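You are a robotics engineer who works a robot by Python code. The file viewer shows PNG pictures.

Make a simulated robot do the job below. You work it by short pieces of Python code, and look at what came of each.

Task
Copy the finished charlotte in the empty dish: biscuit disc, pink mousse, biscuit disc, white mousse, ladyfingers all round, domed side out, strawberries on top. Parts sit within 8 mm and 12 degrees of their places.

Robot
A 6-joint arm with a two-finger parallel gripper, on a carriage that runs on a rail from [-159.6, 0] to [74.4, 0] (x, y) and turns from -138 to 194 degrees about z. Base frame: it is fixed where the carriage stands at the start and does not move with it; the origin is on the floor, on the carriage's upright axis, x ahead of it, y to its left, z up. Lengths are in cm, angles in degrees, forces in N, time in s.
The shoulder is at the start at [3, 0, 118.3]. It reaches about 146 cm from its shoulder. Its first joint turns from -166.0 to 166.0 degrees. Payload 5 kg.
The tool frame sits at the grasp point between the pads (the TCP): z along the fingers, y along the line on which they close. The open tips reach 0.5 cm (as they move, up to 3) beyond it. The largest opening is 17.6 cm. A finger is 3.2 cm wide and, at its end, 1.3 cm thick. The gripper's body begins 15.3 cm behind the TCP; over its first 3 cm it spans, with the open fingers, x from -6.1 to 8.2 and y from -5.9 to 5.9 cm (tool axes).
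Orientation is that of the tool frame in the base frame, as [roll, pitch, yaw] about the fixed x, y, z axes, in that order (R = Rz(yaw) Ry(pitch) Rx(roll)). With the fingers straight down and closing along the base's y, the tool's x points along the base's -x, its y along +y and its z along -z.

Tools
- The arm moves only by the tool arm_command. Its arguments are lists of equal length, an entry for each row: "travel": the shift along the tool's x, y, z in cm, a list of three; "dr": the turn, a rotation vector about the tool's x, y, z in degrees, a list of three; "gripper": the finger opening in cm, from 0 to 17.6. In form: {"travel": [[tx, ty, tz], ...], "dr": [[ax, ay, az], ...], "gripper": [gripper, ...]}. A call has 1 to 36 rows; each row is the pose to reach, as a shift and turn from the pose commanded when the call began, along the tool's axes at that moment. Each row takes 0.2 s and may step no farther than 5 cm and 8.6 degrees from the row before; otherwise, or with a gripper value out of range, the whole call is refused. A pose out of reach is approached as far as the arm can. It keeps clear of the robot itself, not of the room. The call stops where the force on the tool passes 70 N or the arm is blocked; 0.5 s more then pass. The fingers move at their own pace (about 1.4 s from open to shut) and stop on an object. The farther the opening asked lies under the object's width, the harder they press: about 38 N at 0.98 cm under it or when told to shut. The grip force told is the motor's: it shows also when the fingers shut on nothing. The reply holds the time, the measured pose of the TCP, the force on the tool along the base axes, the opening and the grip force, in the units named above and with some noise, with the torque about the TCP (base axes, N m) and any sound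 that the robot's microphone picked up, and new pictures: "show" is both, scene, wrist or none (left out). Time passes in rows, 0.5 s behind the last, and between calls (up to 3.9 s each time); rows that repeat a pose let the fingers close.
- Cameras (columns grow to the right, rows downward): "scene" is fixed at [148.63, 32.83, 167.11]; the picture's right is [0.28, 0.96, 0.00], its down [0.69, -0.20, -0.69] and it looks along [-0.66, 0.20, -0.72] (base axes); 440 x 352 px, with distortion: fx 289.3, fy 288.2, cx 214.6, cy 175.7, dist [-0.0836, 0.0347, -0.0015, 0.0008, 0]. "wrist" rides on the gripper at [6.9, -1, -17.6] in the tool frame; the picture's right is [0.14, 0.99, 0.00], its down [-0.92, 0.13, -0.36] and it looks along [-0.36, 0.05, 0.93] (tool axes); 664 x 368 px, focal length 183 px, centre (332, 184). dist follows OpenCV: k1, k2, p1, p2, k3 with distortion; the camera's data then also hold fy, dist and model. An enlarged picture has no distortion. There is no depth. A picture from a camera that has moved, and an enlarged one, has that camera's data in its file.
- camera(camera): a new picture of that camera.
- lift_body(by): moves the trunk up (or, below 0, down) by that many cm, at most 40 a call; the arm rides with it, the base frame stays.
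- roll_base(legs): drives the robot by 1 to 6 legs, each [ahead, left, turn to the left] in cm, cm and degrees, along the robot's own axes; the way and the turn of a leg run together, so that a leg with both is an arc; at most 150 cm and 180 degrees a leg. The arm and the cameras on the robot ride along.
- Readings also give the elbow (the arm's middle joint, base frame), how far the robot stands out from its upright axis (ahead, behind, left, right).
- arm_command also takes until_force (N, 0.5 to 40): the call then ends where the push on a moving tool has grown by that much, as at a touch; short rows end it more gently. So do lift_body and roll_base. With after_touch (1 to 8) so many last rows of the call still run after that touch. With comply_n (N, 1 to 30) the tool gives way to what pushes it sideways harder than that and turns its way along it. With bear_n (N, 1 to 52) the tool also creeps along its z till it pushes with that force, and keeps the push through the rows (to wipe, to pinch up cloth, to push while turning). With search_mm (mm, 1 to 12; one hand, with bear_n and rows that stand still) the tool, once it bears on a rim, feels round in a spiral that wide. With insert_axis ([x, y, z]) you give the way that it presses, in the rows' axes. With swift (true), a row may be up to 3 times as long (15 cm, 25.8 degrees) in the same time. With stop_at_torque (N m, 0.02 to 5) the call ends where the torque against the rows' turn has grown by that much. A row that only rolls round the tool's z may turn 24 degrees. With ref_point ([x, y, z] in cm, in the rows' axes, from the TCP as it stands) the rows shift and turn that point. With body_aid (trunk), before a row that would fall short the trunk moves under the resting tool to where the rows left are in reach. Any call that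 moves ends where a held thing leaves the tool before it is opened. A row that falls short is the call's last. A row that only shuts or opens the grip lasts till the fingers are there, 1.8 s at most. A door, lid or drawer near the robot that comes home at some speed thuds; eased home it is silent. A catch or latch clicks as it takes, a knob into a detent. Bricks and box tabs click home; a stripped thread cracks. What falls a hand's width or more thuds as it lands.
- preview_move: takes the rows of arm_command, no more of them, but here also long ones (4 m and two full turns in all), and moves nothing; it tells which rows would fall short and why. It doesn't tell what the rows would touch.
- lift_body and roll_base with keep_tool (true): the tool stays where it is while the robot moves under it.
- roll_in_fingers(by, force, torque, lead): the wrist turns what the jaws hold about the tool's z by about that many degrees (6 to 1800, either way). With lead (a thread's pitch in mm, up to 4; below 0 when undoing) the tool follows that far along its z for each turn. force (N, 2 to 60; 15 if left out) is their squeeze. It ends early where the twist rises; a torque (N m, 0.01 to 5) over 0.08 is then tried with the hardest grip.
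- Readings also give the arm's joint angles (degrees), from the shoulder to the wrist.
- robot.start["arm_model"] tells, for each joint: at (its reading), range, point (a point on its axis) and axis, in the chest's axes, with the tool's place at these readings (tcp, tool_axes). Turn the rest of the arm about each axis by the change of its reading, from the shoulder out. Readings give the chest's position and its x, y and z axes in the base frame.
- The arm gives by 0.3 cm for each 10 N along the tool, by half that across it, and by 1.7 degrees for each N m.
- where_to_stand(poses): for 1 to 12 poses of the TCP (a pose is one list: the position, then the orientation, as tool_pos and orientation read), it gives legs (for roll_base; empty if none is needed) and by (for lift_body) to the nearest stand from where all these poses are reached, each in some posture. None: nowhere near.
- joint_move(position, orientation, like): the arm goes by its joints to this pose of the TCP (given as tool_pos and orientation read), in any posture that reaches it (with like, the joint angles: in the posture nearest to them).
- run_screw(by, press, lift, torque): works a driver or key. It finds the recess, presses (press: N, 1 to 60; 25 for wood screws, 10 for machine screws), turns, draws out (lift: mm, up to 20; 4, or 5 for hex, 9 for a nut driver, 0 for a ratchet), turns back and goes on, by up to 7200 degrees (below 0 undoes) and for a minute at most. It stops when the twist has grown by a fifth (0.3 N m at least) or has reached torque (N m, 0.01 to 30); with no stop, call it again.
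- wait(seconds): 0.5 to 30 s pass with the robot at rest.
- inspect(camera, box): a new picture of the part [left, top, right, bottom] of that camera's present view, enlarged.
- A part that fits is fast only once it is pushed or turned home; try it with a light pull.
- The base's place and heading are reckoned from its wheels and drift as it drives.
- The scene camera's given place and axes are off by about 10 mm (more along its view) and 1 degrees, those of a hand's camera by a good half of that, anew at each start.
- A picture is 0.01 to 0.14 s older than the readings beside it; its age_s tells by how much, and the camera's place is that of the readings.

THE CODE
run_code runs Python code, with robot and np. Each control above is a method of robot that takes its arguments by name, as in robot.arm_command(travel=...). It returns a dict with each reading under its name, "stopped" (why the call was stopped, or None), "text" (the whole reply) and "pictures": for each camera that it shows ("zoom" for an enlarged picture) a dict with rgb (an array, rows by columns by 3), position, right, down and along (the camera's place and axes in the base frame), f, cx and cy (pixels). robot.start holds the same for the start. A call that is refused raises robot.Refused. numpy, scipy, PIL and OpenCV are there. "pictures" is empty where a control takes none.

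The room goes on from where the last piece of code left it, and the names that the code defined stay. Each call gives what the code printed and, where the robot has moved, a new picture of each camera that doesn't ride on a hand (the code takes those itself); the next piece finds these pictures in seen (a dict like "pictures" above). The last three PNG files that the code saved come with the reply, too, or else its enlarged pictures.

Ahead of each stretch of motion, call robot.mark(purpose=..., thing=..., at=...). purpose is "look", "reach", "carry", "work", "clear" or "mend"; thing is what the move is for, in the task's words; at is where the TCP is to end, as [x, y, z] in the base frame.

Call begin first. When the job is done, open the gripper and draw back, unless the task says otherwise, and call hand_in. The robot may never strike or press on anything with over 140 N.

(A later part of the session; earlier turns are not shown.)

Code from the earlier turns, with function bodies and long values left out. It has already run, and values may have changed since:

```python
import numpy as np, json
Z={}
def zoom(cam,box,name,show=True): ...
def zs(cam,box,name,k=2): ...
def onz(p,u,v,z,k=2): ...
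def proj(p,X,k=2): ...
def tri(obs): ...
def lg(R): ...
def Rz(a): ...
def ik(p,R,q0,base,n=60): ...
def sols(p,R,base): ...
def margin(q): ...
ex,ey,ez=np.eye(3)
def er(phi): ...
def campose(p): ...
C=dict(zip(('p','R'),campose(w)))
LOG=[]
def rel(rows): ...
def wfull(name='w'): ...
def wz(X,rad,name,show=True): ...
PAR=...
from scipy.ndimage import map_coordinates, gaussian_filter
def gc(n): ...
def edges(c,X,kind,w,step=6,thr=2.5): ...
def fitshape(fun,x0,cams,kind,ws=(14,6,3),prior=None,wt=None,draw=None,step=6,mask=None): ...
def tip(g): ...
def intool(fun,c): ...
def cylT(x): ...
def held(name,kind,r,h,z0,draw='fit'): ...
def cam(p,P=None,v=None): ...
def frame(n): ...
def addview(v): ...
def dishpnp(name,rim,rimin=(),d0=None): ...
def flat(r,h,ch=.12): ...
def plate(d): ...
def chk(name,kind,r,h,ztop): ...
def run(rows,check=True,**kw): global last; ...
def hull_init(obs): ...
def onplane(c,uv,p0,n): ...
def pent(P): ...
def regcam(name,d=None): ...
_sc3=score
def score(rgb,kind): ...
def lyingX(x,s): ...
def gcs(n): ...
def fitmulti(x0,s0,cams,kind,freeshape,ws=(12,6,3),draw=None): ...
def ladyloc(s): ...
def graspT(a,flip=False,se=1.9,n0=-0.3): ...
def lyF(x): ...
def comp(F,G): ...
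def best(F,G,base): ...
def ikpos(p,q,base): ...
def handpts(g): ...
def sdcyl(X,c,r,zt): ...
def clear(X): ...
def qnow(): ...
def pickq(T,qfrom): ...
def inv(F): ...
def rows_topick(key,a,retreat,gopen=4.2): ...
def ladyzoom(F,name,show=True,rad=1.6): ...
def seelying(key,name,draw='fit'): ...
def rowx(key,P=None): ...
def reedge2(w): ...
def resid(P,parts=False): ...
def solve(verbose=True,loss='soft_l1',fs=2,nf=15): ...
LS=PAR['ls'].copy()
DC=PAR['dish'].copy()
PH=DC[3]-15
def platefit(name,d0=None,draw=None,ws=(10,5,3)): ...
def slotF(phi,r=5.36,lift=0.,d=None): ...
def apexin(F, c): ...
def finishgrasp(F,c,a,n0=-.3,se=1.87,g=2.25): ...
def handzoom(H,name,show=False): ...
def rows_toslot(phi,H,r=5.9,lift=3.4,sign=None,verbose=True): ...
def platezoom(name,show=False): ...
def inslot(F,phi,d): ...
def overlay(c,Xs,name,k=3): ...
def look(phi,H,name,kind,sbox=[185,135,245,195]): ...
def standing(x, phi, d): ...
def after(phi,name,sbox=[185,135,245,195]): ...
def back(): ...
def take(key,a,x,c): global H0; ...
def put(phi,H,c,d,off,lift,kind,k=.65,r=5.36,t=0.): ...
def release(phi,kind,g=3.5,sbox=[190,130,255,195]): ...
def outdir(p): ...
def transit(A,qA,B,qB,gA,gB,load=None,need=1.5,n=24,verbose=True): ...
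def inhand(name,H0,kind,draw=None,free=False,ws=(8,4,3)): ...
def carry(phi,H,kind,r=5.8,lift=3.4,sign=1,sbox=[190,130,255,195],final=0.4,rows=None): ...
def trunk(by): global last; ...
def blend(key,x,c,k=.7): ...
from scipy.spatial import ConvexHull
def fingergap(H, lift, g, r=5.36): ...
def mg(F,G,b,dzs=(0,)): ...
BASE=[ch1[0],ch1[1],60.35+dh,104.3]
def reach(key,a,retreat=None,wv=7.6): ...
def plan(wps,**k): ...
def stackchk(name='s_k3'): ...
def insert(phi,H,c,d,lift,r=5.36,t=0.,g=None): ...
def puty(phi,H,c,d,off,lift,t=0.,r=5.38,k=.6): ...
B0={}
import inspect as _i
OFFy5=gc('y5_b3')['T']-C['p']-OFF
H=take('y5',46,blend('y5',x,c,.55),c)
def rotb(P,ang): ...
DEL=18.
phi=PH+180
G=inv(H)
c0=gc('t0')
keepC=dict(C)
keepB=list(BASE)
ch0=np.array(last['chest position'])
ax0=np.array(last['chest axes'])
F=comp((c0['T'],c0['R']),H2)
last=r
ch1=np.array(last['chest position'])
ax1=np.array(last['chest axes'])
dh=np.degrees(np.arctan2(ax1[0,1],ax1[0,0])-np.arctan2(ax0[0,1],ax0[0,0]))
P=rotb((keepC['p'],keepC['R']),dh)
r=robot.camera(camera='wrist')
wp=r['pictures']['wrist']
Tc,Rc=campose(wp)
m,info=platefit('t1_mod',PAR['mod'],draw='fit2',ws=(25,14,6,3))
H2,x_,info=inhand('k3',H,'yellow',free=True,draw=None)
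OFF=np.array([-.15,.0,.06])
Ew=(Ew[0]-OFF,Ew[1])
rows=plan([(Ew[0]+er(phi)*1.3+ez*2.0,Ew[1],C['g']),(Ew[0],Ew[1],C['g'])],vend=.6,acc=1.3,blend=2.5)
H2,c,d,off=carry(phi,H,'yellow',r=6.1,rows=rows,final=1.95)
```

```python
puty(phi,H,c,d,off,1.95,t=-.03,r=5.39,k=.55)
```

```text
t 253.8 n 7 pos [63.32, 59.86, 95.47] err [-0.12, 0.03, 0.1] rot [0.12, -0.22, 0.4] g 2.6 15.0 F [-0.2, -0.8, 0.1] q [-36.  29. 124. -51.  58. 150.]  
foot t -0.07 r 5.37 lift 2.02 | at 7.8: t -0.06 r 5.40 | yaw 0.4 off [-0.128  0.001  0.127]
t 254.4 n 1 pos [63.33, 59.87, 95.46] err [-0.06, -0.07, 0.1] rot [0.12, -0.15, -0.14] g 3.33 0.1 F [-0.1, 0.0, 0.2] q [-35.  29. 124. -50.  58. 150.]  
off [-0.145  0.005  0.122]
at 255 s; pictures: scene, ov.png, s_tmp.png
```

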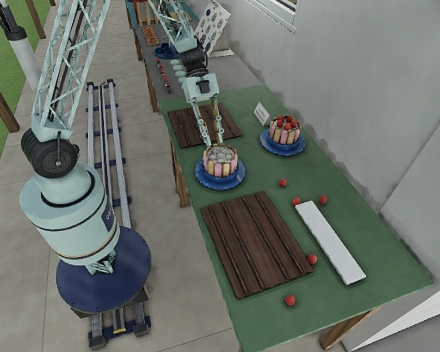

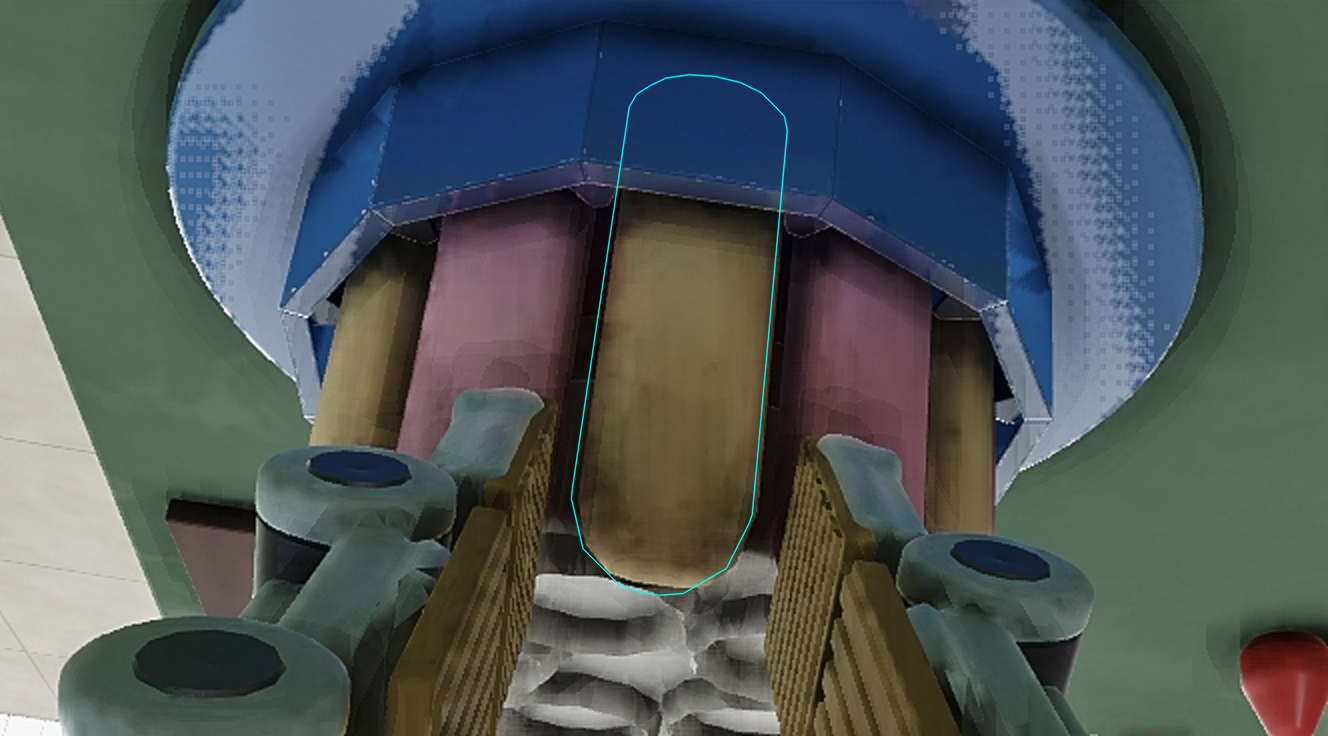

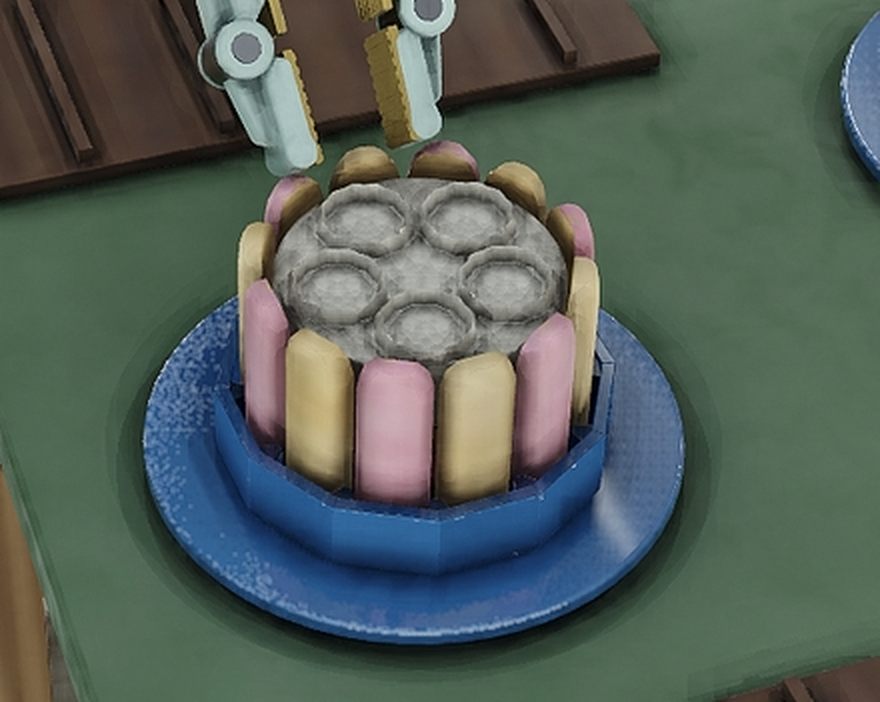

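```python
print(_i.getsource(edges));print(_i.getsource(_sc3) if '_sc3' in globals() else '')
platezoom('u_pl');du,_=platefit('u_pl')
for k_ in ('b0','b1','b2'):wz(B0[k_][None]+[0,0,.2],2.6,'u_'+k_,k_!='b1')
cs=gc('s_berries')
for k_ in B0:
    uv=proj(seen['scene'],B0[k_][None],1)[0];zoom('scene',[int(uv[0]-14),int(uv[1]-11),int(uv[0]+14),int(uv[1]+11)],'s_'+k_,False)
zs('scene',[270,172,335,224],'s_b012')
print([k for k in Z])
```

```text
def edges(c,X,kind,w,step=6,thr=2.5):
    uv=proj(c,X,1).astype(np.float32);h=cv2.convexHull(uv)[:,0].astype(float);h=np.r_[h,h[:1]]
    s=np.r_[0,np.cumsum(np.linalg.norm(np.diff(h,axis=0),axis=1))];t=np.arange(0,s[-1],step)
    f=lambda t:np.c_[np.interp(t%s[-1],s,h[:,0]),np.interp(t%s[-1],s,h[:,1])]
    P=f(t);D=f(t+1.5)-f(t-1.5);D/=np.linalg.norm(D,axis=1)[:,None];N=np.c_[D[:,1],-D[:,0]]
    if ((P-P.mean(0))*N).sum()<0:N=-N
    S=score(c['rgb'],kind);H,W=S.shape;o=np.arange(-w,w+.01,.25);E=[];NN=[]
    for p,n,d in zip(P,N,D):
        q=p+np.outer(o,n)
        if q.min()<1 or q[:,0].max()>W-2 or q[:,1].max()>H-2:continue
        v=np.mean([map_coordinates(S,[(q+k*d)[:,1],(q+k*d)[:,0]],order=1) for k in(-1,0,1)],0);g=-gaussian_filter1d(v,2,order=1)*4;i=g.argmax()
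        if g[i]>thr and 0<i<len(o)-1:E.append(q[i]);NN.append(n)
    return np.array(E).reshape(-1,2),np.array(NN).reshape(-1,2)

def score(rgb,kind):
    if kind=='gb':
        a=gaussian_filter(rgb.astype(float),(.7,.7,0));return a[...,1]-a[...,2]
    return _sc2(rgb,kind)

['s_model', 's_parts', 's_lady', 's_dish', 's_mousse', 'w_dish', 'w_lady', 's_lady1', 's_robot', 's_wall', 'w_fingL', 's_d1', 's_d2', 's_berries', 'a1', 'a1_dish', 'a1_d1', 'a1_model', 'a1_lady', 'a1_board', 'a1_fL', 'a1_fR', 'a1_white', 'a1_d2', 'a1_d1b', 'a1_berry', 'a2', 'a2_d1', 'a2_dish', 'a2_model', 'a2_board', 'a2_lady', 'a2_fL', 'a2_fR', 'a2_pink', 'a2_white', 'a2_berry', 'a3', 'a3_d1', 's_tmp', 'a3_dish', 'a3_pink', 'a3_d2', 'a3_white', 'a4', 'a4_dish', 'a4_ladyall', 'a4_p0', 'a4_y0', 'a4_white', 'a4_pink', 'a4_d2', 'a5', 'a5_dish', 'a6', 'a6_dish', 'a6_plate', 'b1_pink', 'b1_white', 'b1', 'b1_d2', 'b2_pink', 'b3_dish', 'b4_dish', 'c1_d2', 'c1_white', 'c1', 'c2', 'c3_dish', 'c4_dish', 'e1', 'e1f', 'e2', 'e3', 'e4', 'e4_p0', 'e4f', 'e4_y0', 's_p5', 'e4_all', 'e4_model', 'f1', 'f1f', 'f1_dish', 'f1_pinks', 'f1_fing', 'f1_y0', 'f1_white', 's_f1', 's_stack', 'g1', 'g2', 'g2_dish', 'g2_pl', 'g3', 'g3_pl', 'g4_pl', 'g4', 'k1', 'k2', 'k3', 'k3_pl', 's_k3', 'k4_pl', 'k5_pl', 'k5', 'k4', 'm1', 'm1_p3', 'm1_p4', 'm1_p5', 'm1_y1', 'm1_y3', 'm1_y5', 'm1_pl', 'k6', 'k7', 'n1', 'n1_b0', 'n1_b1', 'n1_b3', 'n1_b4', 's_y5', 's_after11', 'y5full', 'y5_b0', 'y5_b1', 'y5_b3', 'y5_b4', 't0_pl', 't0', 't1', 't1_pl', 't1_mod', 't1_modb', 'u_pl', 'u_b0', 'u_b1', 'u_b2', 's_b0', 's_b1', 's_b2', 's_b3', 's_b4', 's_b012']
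at 255 s; pictures: u_b0.png, u_b2.png, s_b012.png
```

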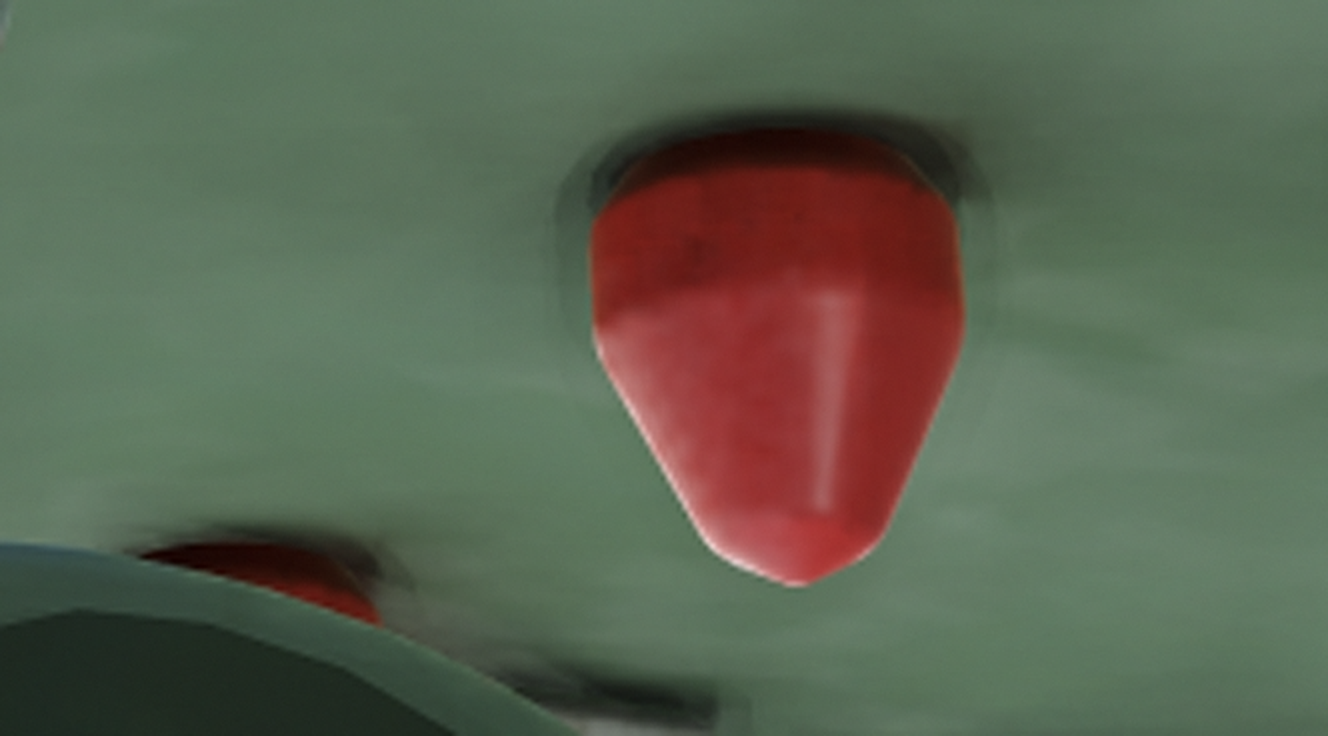

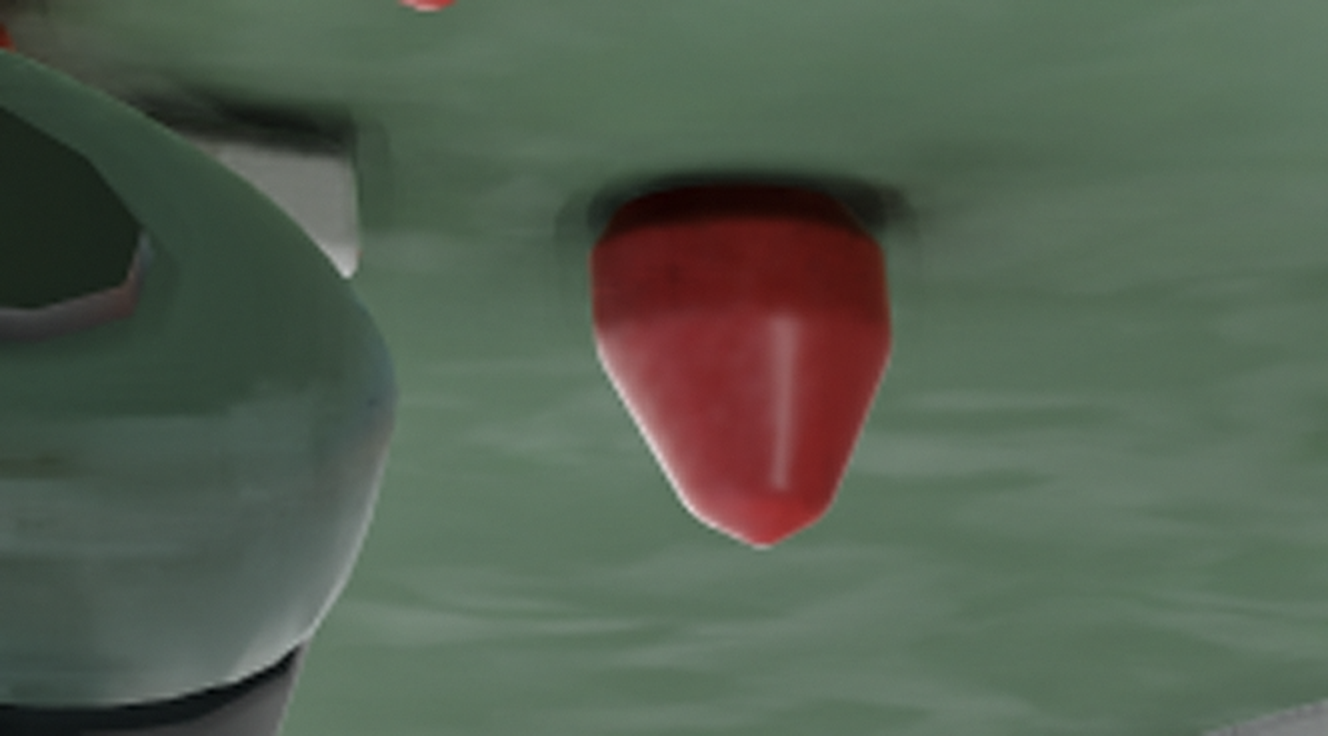

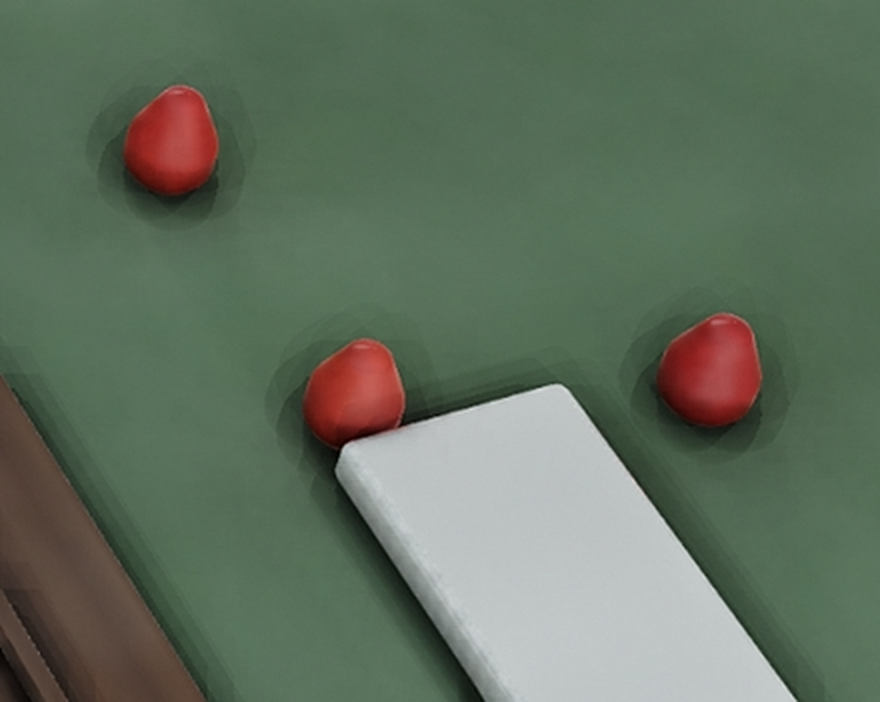

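```python
_sc4=score
def score(rgb,kind):
    if kind=='rg':
        a=gaussian_filter(rgb.astype(float),(1,1,0));return 200*(a[...,0]-a[...,1])/(a[...,0]+a[...,1]+12)
    return _sc4(rgb,kind)
TB=np.radians(np.arange(0,360,7.5))
def berryloc(s):
    # s: r0,h1,R,h2,r3,h3,H
    pr=[(s[0],0),(s[2],s[1]),(s[2],s[3]),(s[4],s[5]),(.02,s[6])]
    return np.concatenate([np.c_[r*np.cos(TB),r*np.sin(TB),np.full(len(TB),h)] for r,h in pr])
BS=np.array([1.05,.35,1.35,1.25,.65,2.9,3.3])
def shifted(n,s):
    c=gc(n);c['position']=c['position']+s;return c
su=DC[:3]-du
def bcams(k):
    cs=[gc('s_'+k)]
    if k in('b0','b2'):cs.append(shifted('u_'+k,su))
    if k in('b0','b1','b3','b4'):cs.append(shifted('y5_'+k,-OFFy5))
    return cs
BP={}
for k_ in ('b0','b4','b2'):
    cs=bcams(k_)
    # per view xy freedom is small: first place, then shape
    x,info=fitshape(lambda x:x[:3]+berryloc(BS),np.r_[B0[k_][:2],83.9],cs,'rg',ws=(40,25,14,6),step=10,prior=lambda x:(x[2:]-83.9)*10)
    print(k_,x,info)
    y,info=fitshape(lambda y:y[:3]+berryloc(y[3:]),np.r_[x,BS],cs[1:2],'rg',ws=(14,8,4),step=6,prior=lambda y:np.r_[(y[:2]-x[:2])*10,(y[2:3]-x[2])*10,(y[3:]-BS)*1],draw='fit_'+k_)
    print('  ',y,info)
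```

```text
b0 [84.911 81.228 83.899] [(38, 1.54), (69, 2.34), (81, 1.33)]
   [84.925 81.194 83.89   0.992  0.42   1.29   1.285  0.623  2.872  3.255] [(111, 0.35)]
b4 [126.237  63.039  84.065] [(50, 2.76), (51, 1.65)]
   [126.297  63.068  84.062   1.006   0.362   1.301   1.199   0.621   2.778   3.3  ] [(149, 0.34)]
b2 [96.889 91.431 83.868] [(40, 1.74), (55, 2.26)]
   [96.865 91.477 83.883  1.013  0.407  1.278  1.226  0.682  2.758  3.299] [(88, 0.46)]
at 255 s; pictures: fit_b0.png, fit_b4.png, fit_b2.png
```

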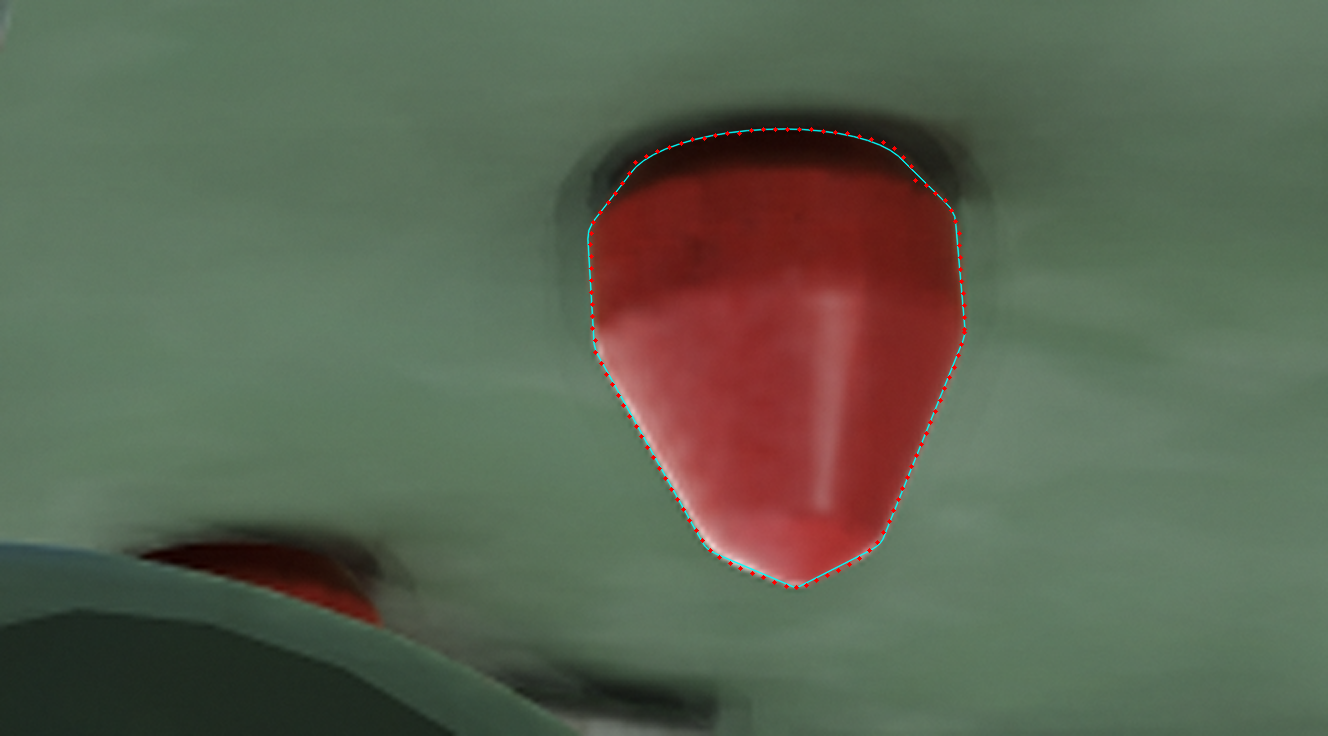

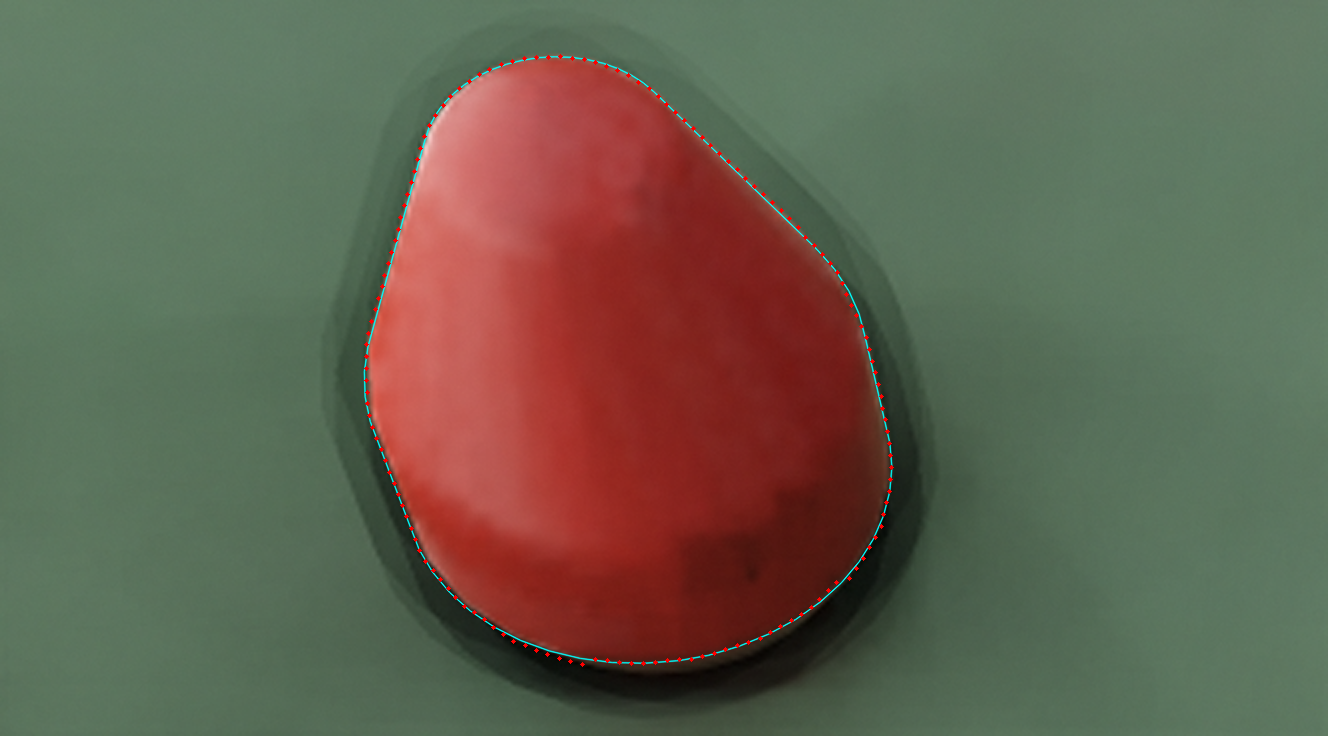

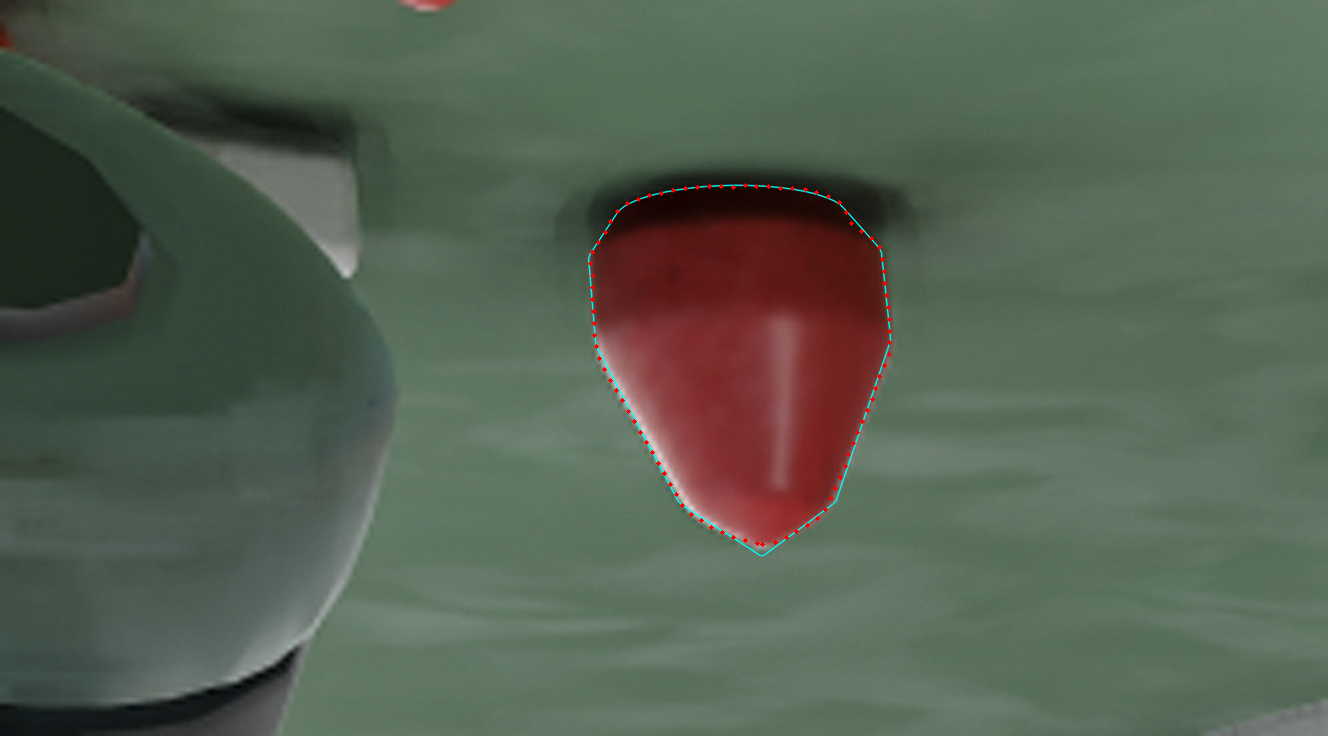

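```python
BS=np.array([1.0,.4,1.29,1.25,.63,2.82,3.25]);BL=berryloc(BS)
for k_ in B0:
    cs=bcams(k_)
    x,info=fitshape(lambda x:x[:3]+BL,np.r_[B0[k_][:2]+[-.25,.25],83.9],cs,'rg',ws=(30,14,6,4),step=8,prior=lambda x:(x[2:]-83.9)*10,draw='fit_'+k_ if k_ in('b1','b3') else None)
    BP[k_]=x;print(k_,x,info)
MZ=DC[2]+4.95;MC=np.r_[DC[:2]+[.03,.08],MZ];RA=56.7+72*np.arange(5)
def ringp(psi,d=None):
    return MC+3.08*er(psi)+(0 if d is None else d[:3]-DC[:3])
def berryT(p,az,beta=22.,s=.35,ha=.55,flip=False):
    # TCP for a berry with foot centre p; shallow edge and camera toward az
    b=np.radians(beta);e=er(az);z=e*np.sin(b)-ez*np.cos(b);x=e*np.cos(b)+ez*np.sin(b);R=np.c_[x,np.cross(z,x),z]
    apex=p-e*s+ez*ha;return apex-2.96*z+1.6*x,R
def fingerpts(g,n=1):
    t=tip(g)
    return np.array([[x,s*(g/2+y),z] for s in(-1,1) for x in np.linspace(-1.6,1.6,17) for y in np.linspace(0,1.3,6) for z in np.linspace(t-3.6,t,19) if abs(x)>1.59 or z>t-1e-6])
EQL=[ConvexHull(S[0]+ladyloc(LS)@S[1].T).equations for k in range(12) for S in [slotF(PH+30*k,5.33,0)]]
EQB=ConvexHull(BL[::2]).equations
def hd(P,eq):return (P@eq[:,:3].T+eq[:,3]).max(1).min()
def placeclear(psi,nb,dl,beta,s,ha,drop,g=3.1):
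    T=berryT(ringp(psi)+ez*drop,psi+dl,beta,s,ha);P=T[0]+fingerpts(g)@T[1].T
    Pl=P[P[:,2]<MZ+2.2]
    l=min(hd(Pl,EQL[k]) for k in range(12) if abs((PH+30*k-psi+180)%360-180)<70)
    b=[hd(P-ringp(a),EQB) for a in nb]
    return l,(min(b) if b else 9),P[:,2].min()-MZ-.58
print('ladytop',(slotF(0)[0]+ladyloc(LS)@slotF(0)[1].T)[:,2].max()-MZ)
order=[128.7,200.7,272.7,344.7,56.7]
for i,psi in enumerate(order):
    nb=order[:i];print(psi)
    for dl in ((0,) if i in(0,4) else (0,-8,-15)):
        print('  ',dl,[(beta,np.round(placeclear(psi,nb,dl,beta,.35,.55,.2),2).tolist()) for beta in (14,18,22,26)])
```

```text
b0 [84.9   81.187 83.922] [(45, 1.13), (83, 0.87), (114, 0.9)]
b1 [94.798 81.702 83.85 ] [(41, 0.77), (72, 0.76)]
b2 [96.859 91.459 83.886] [(48, 0.62), (67, 0.46)]
b3 [116.892  75.437  84.006] [(55, 2.88), (77, 1.17)]
b4 [126.297  63.072  84.021] [(46, 3.08), (111, 0.93)]
ladytop 1.1235310637703435
128.7
   0 [(14, [0.06, 9.0, 0.15]), (18, [0.13, 9.0, 0.15]), (22, [0.21, 9.0, 0.15]), (26, [0.31, 9.0, 0.15])]
200.7
   0 [(14, [0.19, 0.36, 0.15]), (18, [0.29, 0.32, 0.15]), (22, [0.43, 0.28, 0.15]), (26, [0.49, 0.13, 0.15])]
   -8 [(14, [0.17, -0.0, 0.15]), (18, [0.29, -0.04, 0.15]), (22, [0.41, -0.08, 0.15]), (26, [0.48, -0.15, 0.15])]
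   -15 [(14, [0.14, -0.27, 0.15]), (18, [0.23, -0.3, 0.15]), (22, [0.35, -0.34, 0.15]), (26, [0.42, -0.37, 0.15])]
272.7
   0 [(14, [0.07, 0.36, 0.15]), (18, [0.18, 0.32, 0.15]), (22, [0.28, 0.28, 0.15]), (26, [0.36, 0.13, 0.15])]
   -8 [(14, [0.01, 0.0, 0.15]), (18, [0.1, -0.04, 0.15]), (22, [0.2, -0.08, 0.15]), (26, [0.23, -0.14, 0.15])]
   -15 [(14, [-0.01, -0.27, 0.15]), (18, [0.07, -0.3, 0.15]), (22, [0.15, -0.33, 0.15]), (26, [0.18, -0.37, 0.15])]
344.7
   0 [(14, [0.15, 0.35, 0.15]), (18, [0.29, 0.32, 0.15]), (22, [0.36, 0.27, 0.15]), (26, [0.42, 0.13, 0.15])]
   -8 [(14, [0.11, 0.01, 0.15]), (18, [0.22, -0.03, 0.15]), (22, [0.32, -0.07, 0.15]), (26, [0.42, -0.14, 0.15])]
   -15 [(14, [0.06, -0.28, 0.15]), (18, [0.15, -0.3, 0.15]), (22, [0.26, -0.33, 0.15]), (26, [0.32, -0.37, 0.15])]
56.7
   0 [(14, [0.11, 0.35, 0.15]), (18, [0.14, 0.31, 0.15]), (22, [0.24, 0.27, 0.15]), (26, [0.33, 0.13, 0.15])]
at 255 s; pictures: fit_b1.png, fit_b3.png
```

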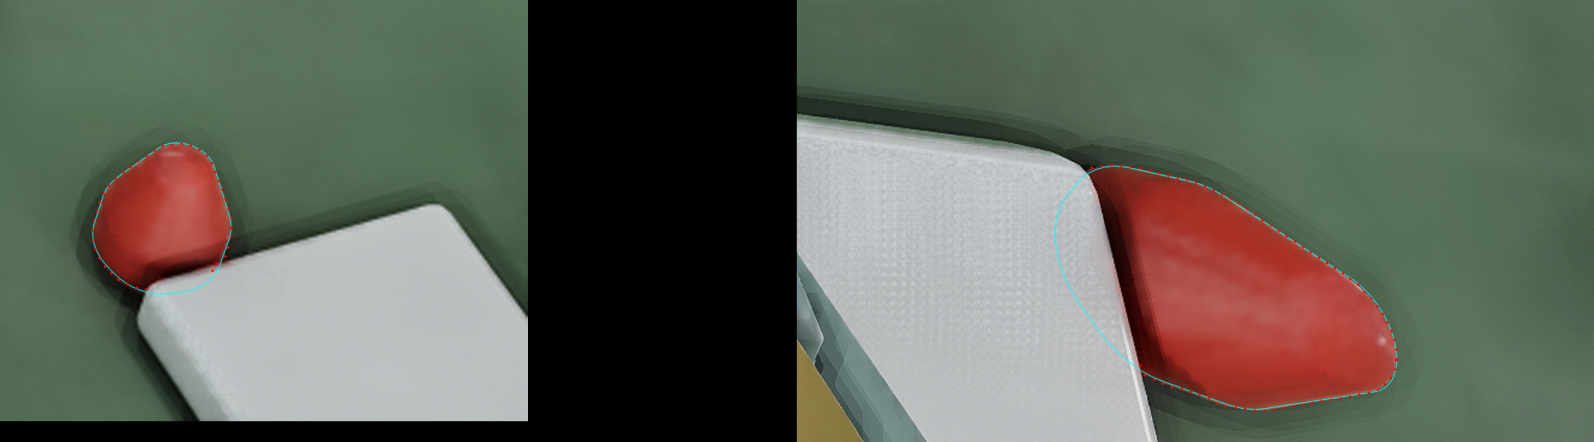

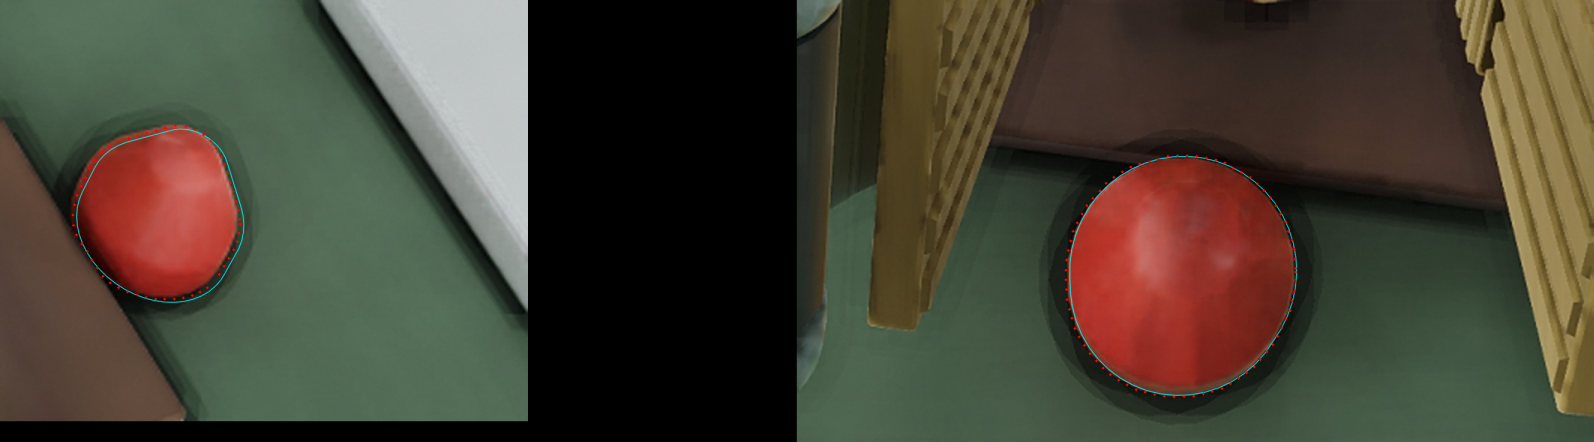

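```python
for i,psi in enumerate(order[:4]):
    nb=order[:i];print(psi)
    for dl in ((-6,0,6) if i==0 else (3,6,10)):
        print('  ',dl,[(beta,np.round(placeclear(psi,nb,dl,beta,.35,.55,.2),2).tolist()) for beta in (22,26,30)])
JOB=[('b0',128.7,0,30),('b1',200.7,5,24),('b3',272.7,5,25),('b4',344.7,5,24),('b2',56.7,0,23)]
for k_,psi,dl,beta in JOB:
    T=berryT(BP[k_],psi+dl,beta);P=berryT(ringp(psi),psi+dl,beta)
    print(k_,[q.round().tolist() for q in sols(*T,BASE) if q[4]>0],[q.round().tolist() for q in sols(*P,BASE) if q[4]>0])
# strip corners
c=gc('s_b012');print([onz(c,np.array([u]),85.0).round(2) for u in ([345,446],[560,384],[800,701],[505,701])])
c=shifted('y5_b1',-OFFy5);print(tri([gc('s_b012'),c],[[347,447],[484,293]]) if True else '')
```

```text
128.7
   -6 [(22, [0.23, 9.0, 0.15]), (26, [0.32, 9.0, 0.15]), (30, [0.41, 9.0, 0.15])]
   0 [(22, [0.21, 9.0, 0.15]), (26, [0.31, 9.0, 0.15]), (30, [0.38, 9.0, 0.15])]
   6 [(22, [0.15, 9.0, 0.15]), (26, [0.23, 9.0, 0.15]), (30, [0.31, 9.0, 0.15])]
200.7
   3 [(22, [0.4, 0.42, 0.15]), (26, [0.49, 0.27, 0.15]), (30, [0.53, 0.1, 0.15])]
   6 [(22, [0.38, 0.54, 0.15]), (26, [0.49, 0.39, 0.15]), (30, [0.57, 0.23, 0.15])]
   10 [(22, [0.34, 0.71, 0.15]), (26, [0.46, 0.56, 0.15]), (30, [0.52, 0.38, 0.15])]
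272.7
   3 [(22, [0.25, 0.41, 0.15]), (26, [0.35, 0.27, 0.15]), (30, [0.45, 0.1, 0.15])]
   6 [(22, [0.22, 0.55, 0.15]), (26, [0.32, 0.39, 0.15]), (30, [0.37, 0.23, 0.15])]
   10 [(22, [0.19, 0.72, 0.15]), (26, [0.22, 0.56, 0.15]), (30, [0.31, 0.38, 0.15])]
344.7
   3 [(22, [0.39, 0.41, 0.15]), (26, [0.42, 0.26, 0.15]), (30, [0.45, 0.1, 0.15])]
   6 [(22, [0.41, 0.54, 0.15]), (26, [0.46, 0.39, 0.15]), (30, [0.5, 0.23, 0.15])]
   10 [(22, [0.37, 0.71, 0.15]), (26, [0.42, 0.56, 0.15]), (30, [0.46, 0.38, 0.15])]
b0 [[14.0, 37.0, 110.0, 58.0, 32.0, 66.0]] [[7.0, 17.0, 135.0, 69.0, 27.0, 60.0]]
b1 [[15.0, 51.0, 74.0, 15.0, 75.0, 31.0]] [[3.0, 25.0, 117.0, 22.0, 56.0, 35.0]]
b3 [[19.0, 56.0, 62.0, -15.0, 82.0, -33.0]] [[-7.0, 28.0, 111.0, -5.0, 66.0, -8.0]]
b4 [[26.0, 40.0, 100.0, -39.0, 35.0, -86.0]] [[-15.0, 22.0, 123.0, -33.0, 47.0, -51.0]]
b2 [[6.0, 41.0, 96.0, -17.0, 21.0, -150.0]] [[-10.0, 15.0, 134.0, -49.0, 16.0, -102.0]]
Traceback (most recent call last):
  File "code112", line 10, in <module>
    c=gc('s_b012');print([onz(c,np.array([u]),85.0).round(2) for u in ([345,446],[560,384],[800,701],[505,701])])
                          ~~~^^^^^^^^^^^^^^^^^^^^^^
TypeError: onz() missing 1 required positional argument: 'z'
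at 255 s; pictures: none, as the robot has not moved
```

```python
c=gc('s_b012');print([np.round(onz(c,*u,85.0),2) for u in ([345,446],[560,384],[800,701],[505,701])])
c=shifted('y5_b1',-OFFy5);print([np.round(onz(c,*u,85.0),2) for u in ([484,293],[590,700],[10,215])])
```

```text
[array([96.27, 80.57, 85.  ]), array([96.06, 87.23, 85.  ]), array([106.98,  87.68,  85.  ]), array([104.79,  80.49,  85.  ])]
[array([96.22, 80.56, 85.  ]), array([96.09, 83.3 , 85.  ]), array([100.45,  80.55,  85.  ])]
at 255 s; pictures: none, as the robot has not moved
```

```python
ONTOP=[];LEFT=set(BP)
def hdm(P,eq):return (P@eq[:,:3].T+eq[:,3]).max(1)
def fine(p,R,g,load=None,skip=()):
    P=p+np.r_[fingerpts(max(g,2.58)),handpts(max(g,2.58))]@R.T
    out={}
    Pl=P if load is None else np.r_[P,p+load@R.T]
    for k in LEFT:
        if k not in skip and np.linalg.norm(p-BP[k])<20:out[k]=hd(Pl-BP[k],EQB)
    if np.linalg.norm(p-MC)<22:
        for i,b in enumerate(ONTOP):out['top%d'%i]=hd(Pl-b,EQB)
        Q=Pl[Pl[:,2]<MZ+3.5]
        if len(Q):out['lady']=min(hd(Q,e) for e in EQL)
    box=lambda lo,hi:np.max(np.c_[lo-P,P-hi],1).min()
    out['strip']=box(np.array([96.1,80.5,80]),np.array([128,88,85.05]));out['board']=box(np.array([86,45,80]),np.array([121,73.9,84.7]))
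    k=min(out,key=out.get);return round(float(out[k]),2),k
def fitberry(name,p0,draw='fit',zw=20,ws=(24,10,4),mask=None):
    c=gc(name);x,info=fitshape(lambda x:x[:3]+BL,p0,[c],'rg',ws=ws,step=6,prior=lambda x:(x[2:]-p0[2])*zw,draw=draw,mask=mask);return x,c,info
def breach(key,az,beta,retreat,gopen=4.2,dry=False,qg=None):
    T=berryT(BP[key],az,beta);T=(T[0]-OFF,T[1])
    A=(C['p']+retreat,C['R']);qA=ik(*A,qnow(),BASE)[0];B=(T[0]+[0,0,4.6],T[1])
    qs=[q for q in sols(*B,BASE) if q[4]>0 and margin(q)>1.2];qB=min(qs,key=lambda q:np.abs(q-qA).max());print(qA.round(),qB.round())
    W=transit(A,qA,B,qB,C['g'],gopen)
    rows=plan([(A[0],A[1],C['g'])]+W+[(B[0],B[1],gopen),(T[0]+[0,0,.9],T[1],gopen)],vend=.6,blend=2.5)
    print([fine(p+OFF,R,g) for p,R,g in rows])
    pv=robot.preview_move(**rel(rows[:36]))['text'];assert 'every row is in reach' in pv,pv
    if dry:return rows
    robot.mark(purpose='reach',thing='strawberry',at=T[0].round(1).tolist())
    run(rows);assert not last['stopped']
    return seeberry(key)
def seeberry(key):
    wz(BP[key][None]+[0,0,1.3],3.6,'q1',False);c=gc('q1');p0=BP[key]+c['T']-C['p']-OFF
    x,c,info=fitberry('q1',p0);print('seen',x,'vs expected',x-p0,info);return x,c
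rows=breach('b0',125.7,28,back(),dry=True)
```

```text
[-37.  27. 122. -47.  62. 147.] [ 13.  33. 109.  49.  33.  79.]
path 34 (np.float64(4.5), 0, None) clear 2.9
[(1.02, 'lady'), (3.22, 'lady'), (3.59, 'lady'), (19.46, 'board'), (18.07, 'board'), (16.51, 'board'), (14.79, 'board'), (13.24, 'board'), (12.67, 'board'), (11.97, 'board'), (4.88, 'lady'), (7.18, 'lady'), (6.21, 'b0'), (4.68, 'b0'), (3.23, 'b0'), (2.41, 'b0'), (1.59, 'b0'), (1.2, 'b0'), (0.94, 'b0'), (0.83, 'b0')]
at 255 s; pictures: scene
```

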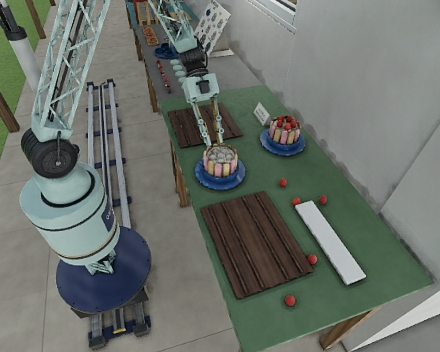

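```python
robot.mark(purpose='reach',thing='strawberry',at=(berryT(BP['b0'],125.7,28)[0]-OFF).round(1).tolist())
run(rows);assert not last['stopped']
x,c=seeberry('b0')
zs('scene',[262,165,302,197],'s_q1');zs('scene',[190,130,255,195],'s_12')
```

```text
t 259.0 n 20 pos [85.27, 81.09, 89.08] err [-0.07, 0.18, 0.48] rot [0.2, -0.48, 0.2] g 4.13 0.1 F [-0.8, -0.3, 0.5] q [ 13.  35. 110.  53.  30.  75.]  
seen [85.084 81.303 84.254] vs expected [ 0.1   -0.064 -0.087] [(99, 0.31)]
at 259 s; pictures: scene, fit.png, s_q1.png, s_12.png
```

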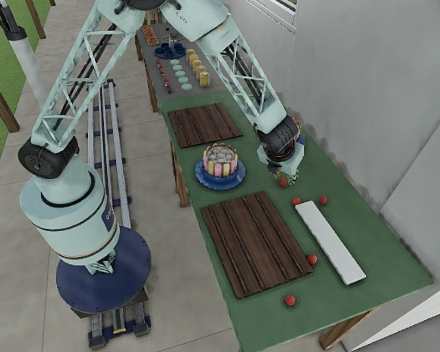

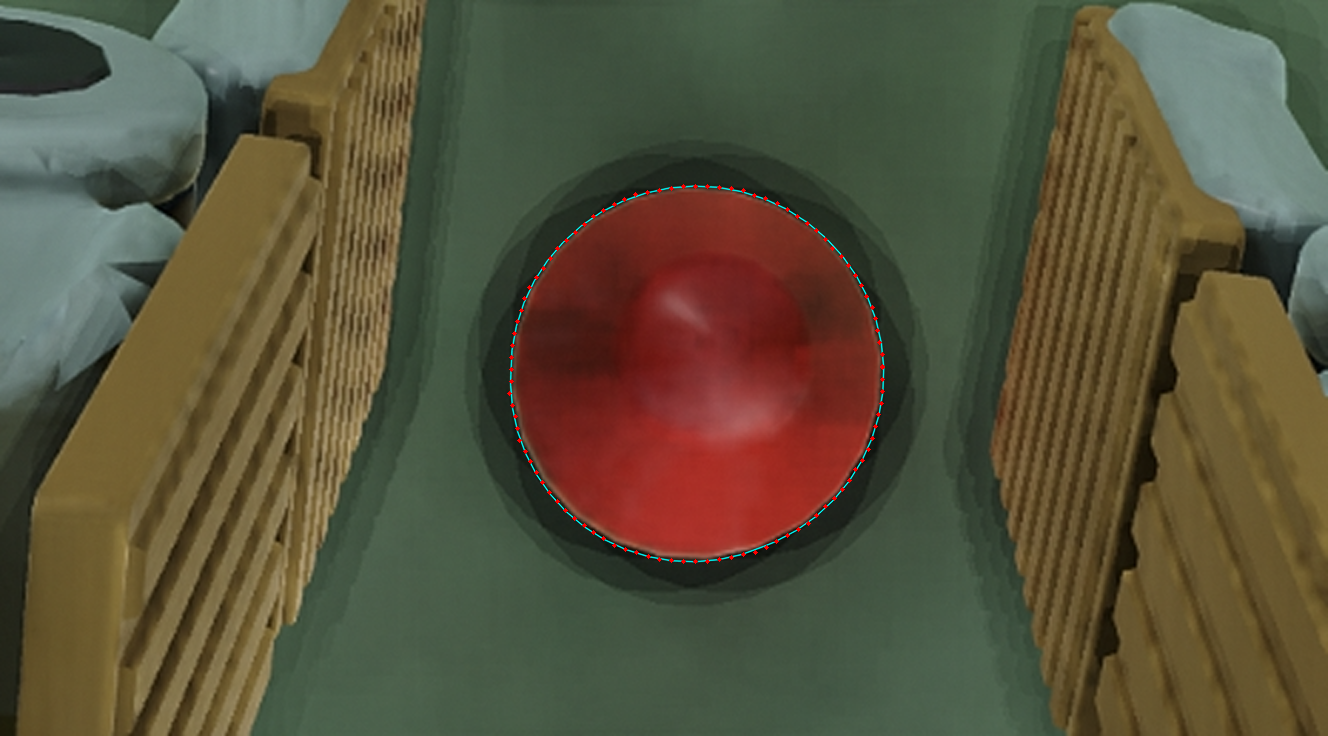

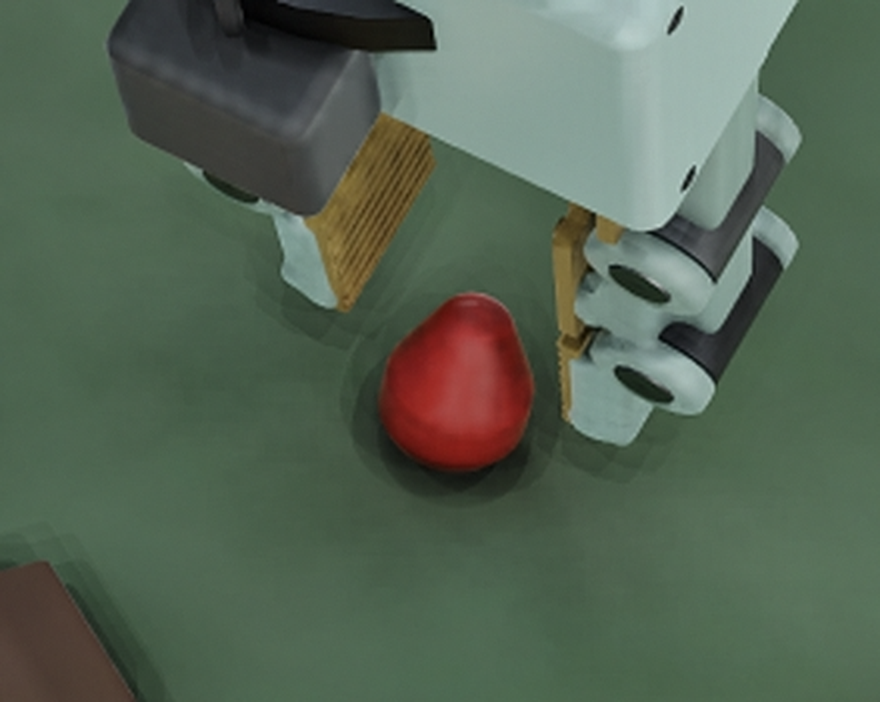

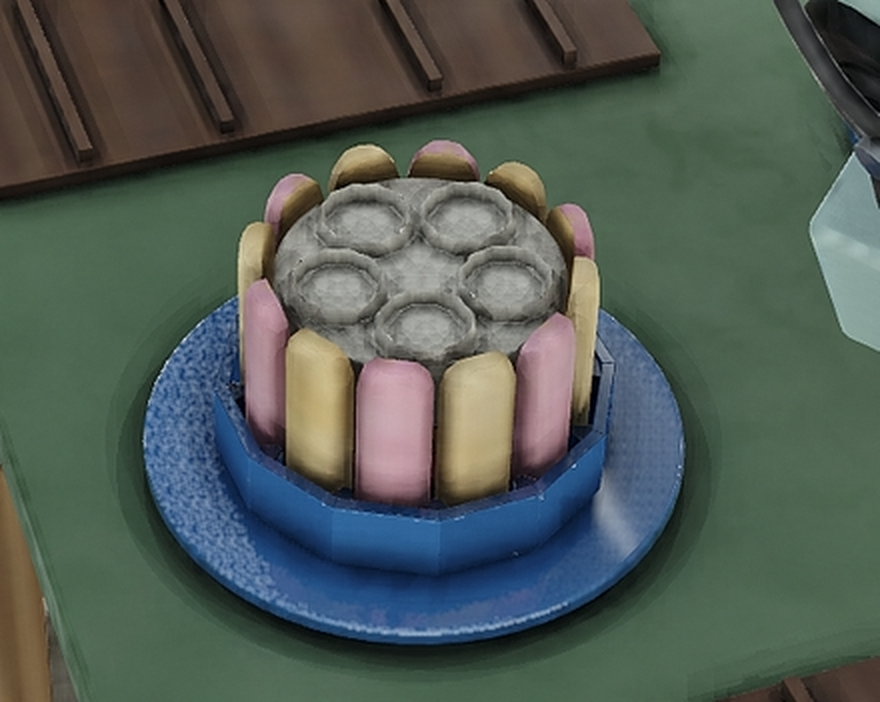

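```python
Ts=[]
for i in range(6):
    r=robot.camera(camera='wrist');Tc,Rc=campose(r['pictures']['wrist']);Ts.append(np.r_[Tc-C['p'],np.degrees(lg(Rc@C['R'].T))])
print(np.round(Ts,2))
print(np.round([np.r_[l['Tc']-l['cp'],np.degrees(lg(l['Rc']@l['cR'].T))] for l in LOG[-16:]],2))
def padlines(T,R,g):
    t=tip(g);return [T+np.array([[-1.6,s*g/2,t],[1.6,s*g/2,t],[1.6,s*g/2,t-3],[-1.6,s*g/2,t-3]])@R.T for s in(-1,1)]
cs=gc('s_q1');xb,info=fitshape(lambda x:x[:3]+BL,BP['b0'],[cs],'rg',ws=(20,8,4),prior=lambda x:(x[2:]-BP['b0'][2])*100);print(xb,info)
sh=xb-x
overlay(cs,padlines(c['T']+sh,c['R'],4.13)+[xb+BL],'ov',3)
overlay(c,padlines(c['T'],c['R'],4.13)+[x+BL],'ov2',2)
```

```text
[[-0.07  0.18  0.48  0.2  -0.48  0.2 ]
 [-0.07  0.18  0.48  0.2  -0.48  0.2 ]
 [-0.07  0.18  0.48  0.2  -0.48  0.2 ]
 [-0.07  0.18  0.48  0.2  -0.48  0.2 ]
 [-0.07  0.18  0.48  0.2  -0.48  0.2 ]
 [-0.07  0.18  0.48  0.2  -0.48  0.2 ]]
[[-0.13  0.09  0.2   0.15  0.15 -0.1 ]
 [-0.07  0.02  0.01 -0.    0.29  0.02]
 [-0.16  0.2   0.02  0.02  0.3   0.04]
 [-0.05  0.12  0.16 -0.    0.3   0.04]
 [-0.14 -0.13  0.09 -0.13 -0.11  0.1 ]
 [-0.13  0.04  0.19  0.05 -0.06  0.04]
 [-0.13  0.01 -0.02  0.22  0.02  0.1 ]
 [-0.11 -0.01 -0.05  0.12 -0.02  0.11]
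 [-0.11 -0.01 -0.03  0.13 -0.04  0.13]
 [ 0.07  0.05  0.16 -0.25  0.02 -0.05]
 [-0.03 -0.12 -0.01 -0.21 -0.09 -0.07]
 [-0.    0.08  0.12  0.22  0.23 -0.1 ]
 [-0.17 -0.09 -0.03  0.14 -0.23  0.35]
 [-0.12  0.03  0.1   0.12 -0.22  0.4 ]
 [-0.06 -0.07  0.1   0.12 -0.15 -0.14]
 [-0.07  0.18  0.48  0.2  -0.48  0.2 ]]
[84.947 81.132 83.921] [(44, 0.28)]
at 259 s; pictures: ov.png, ov2.png
```

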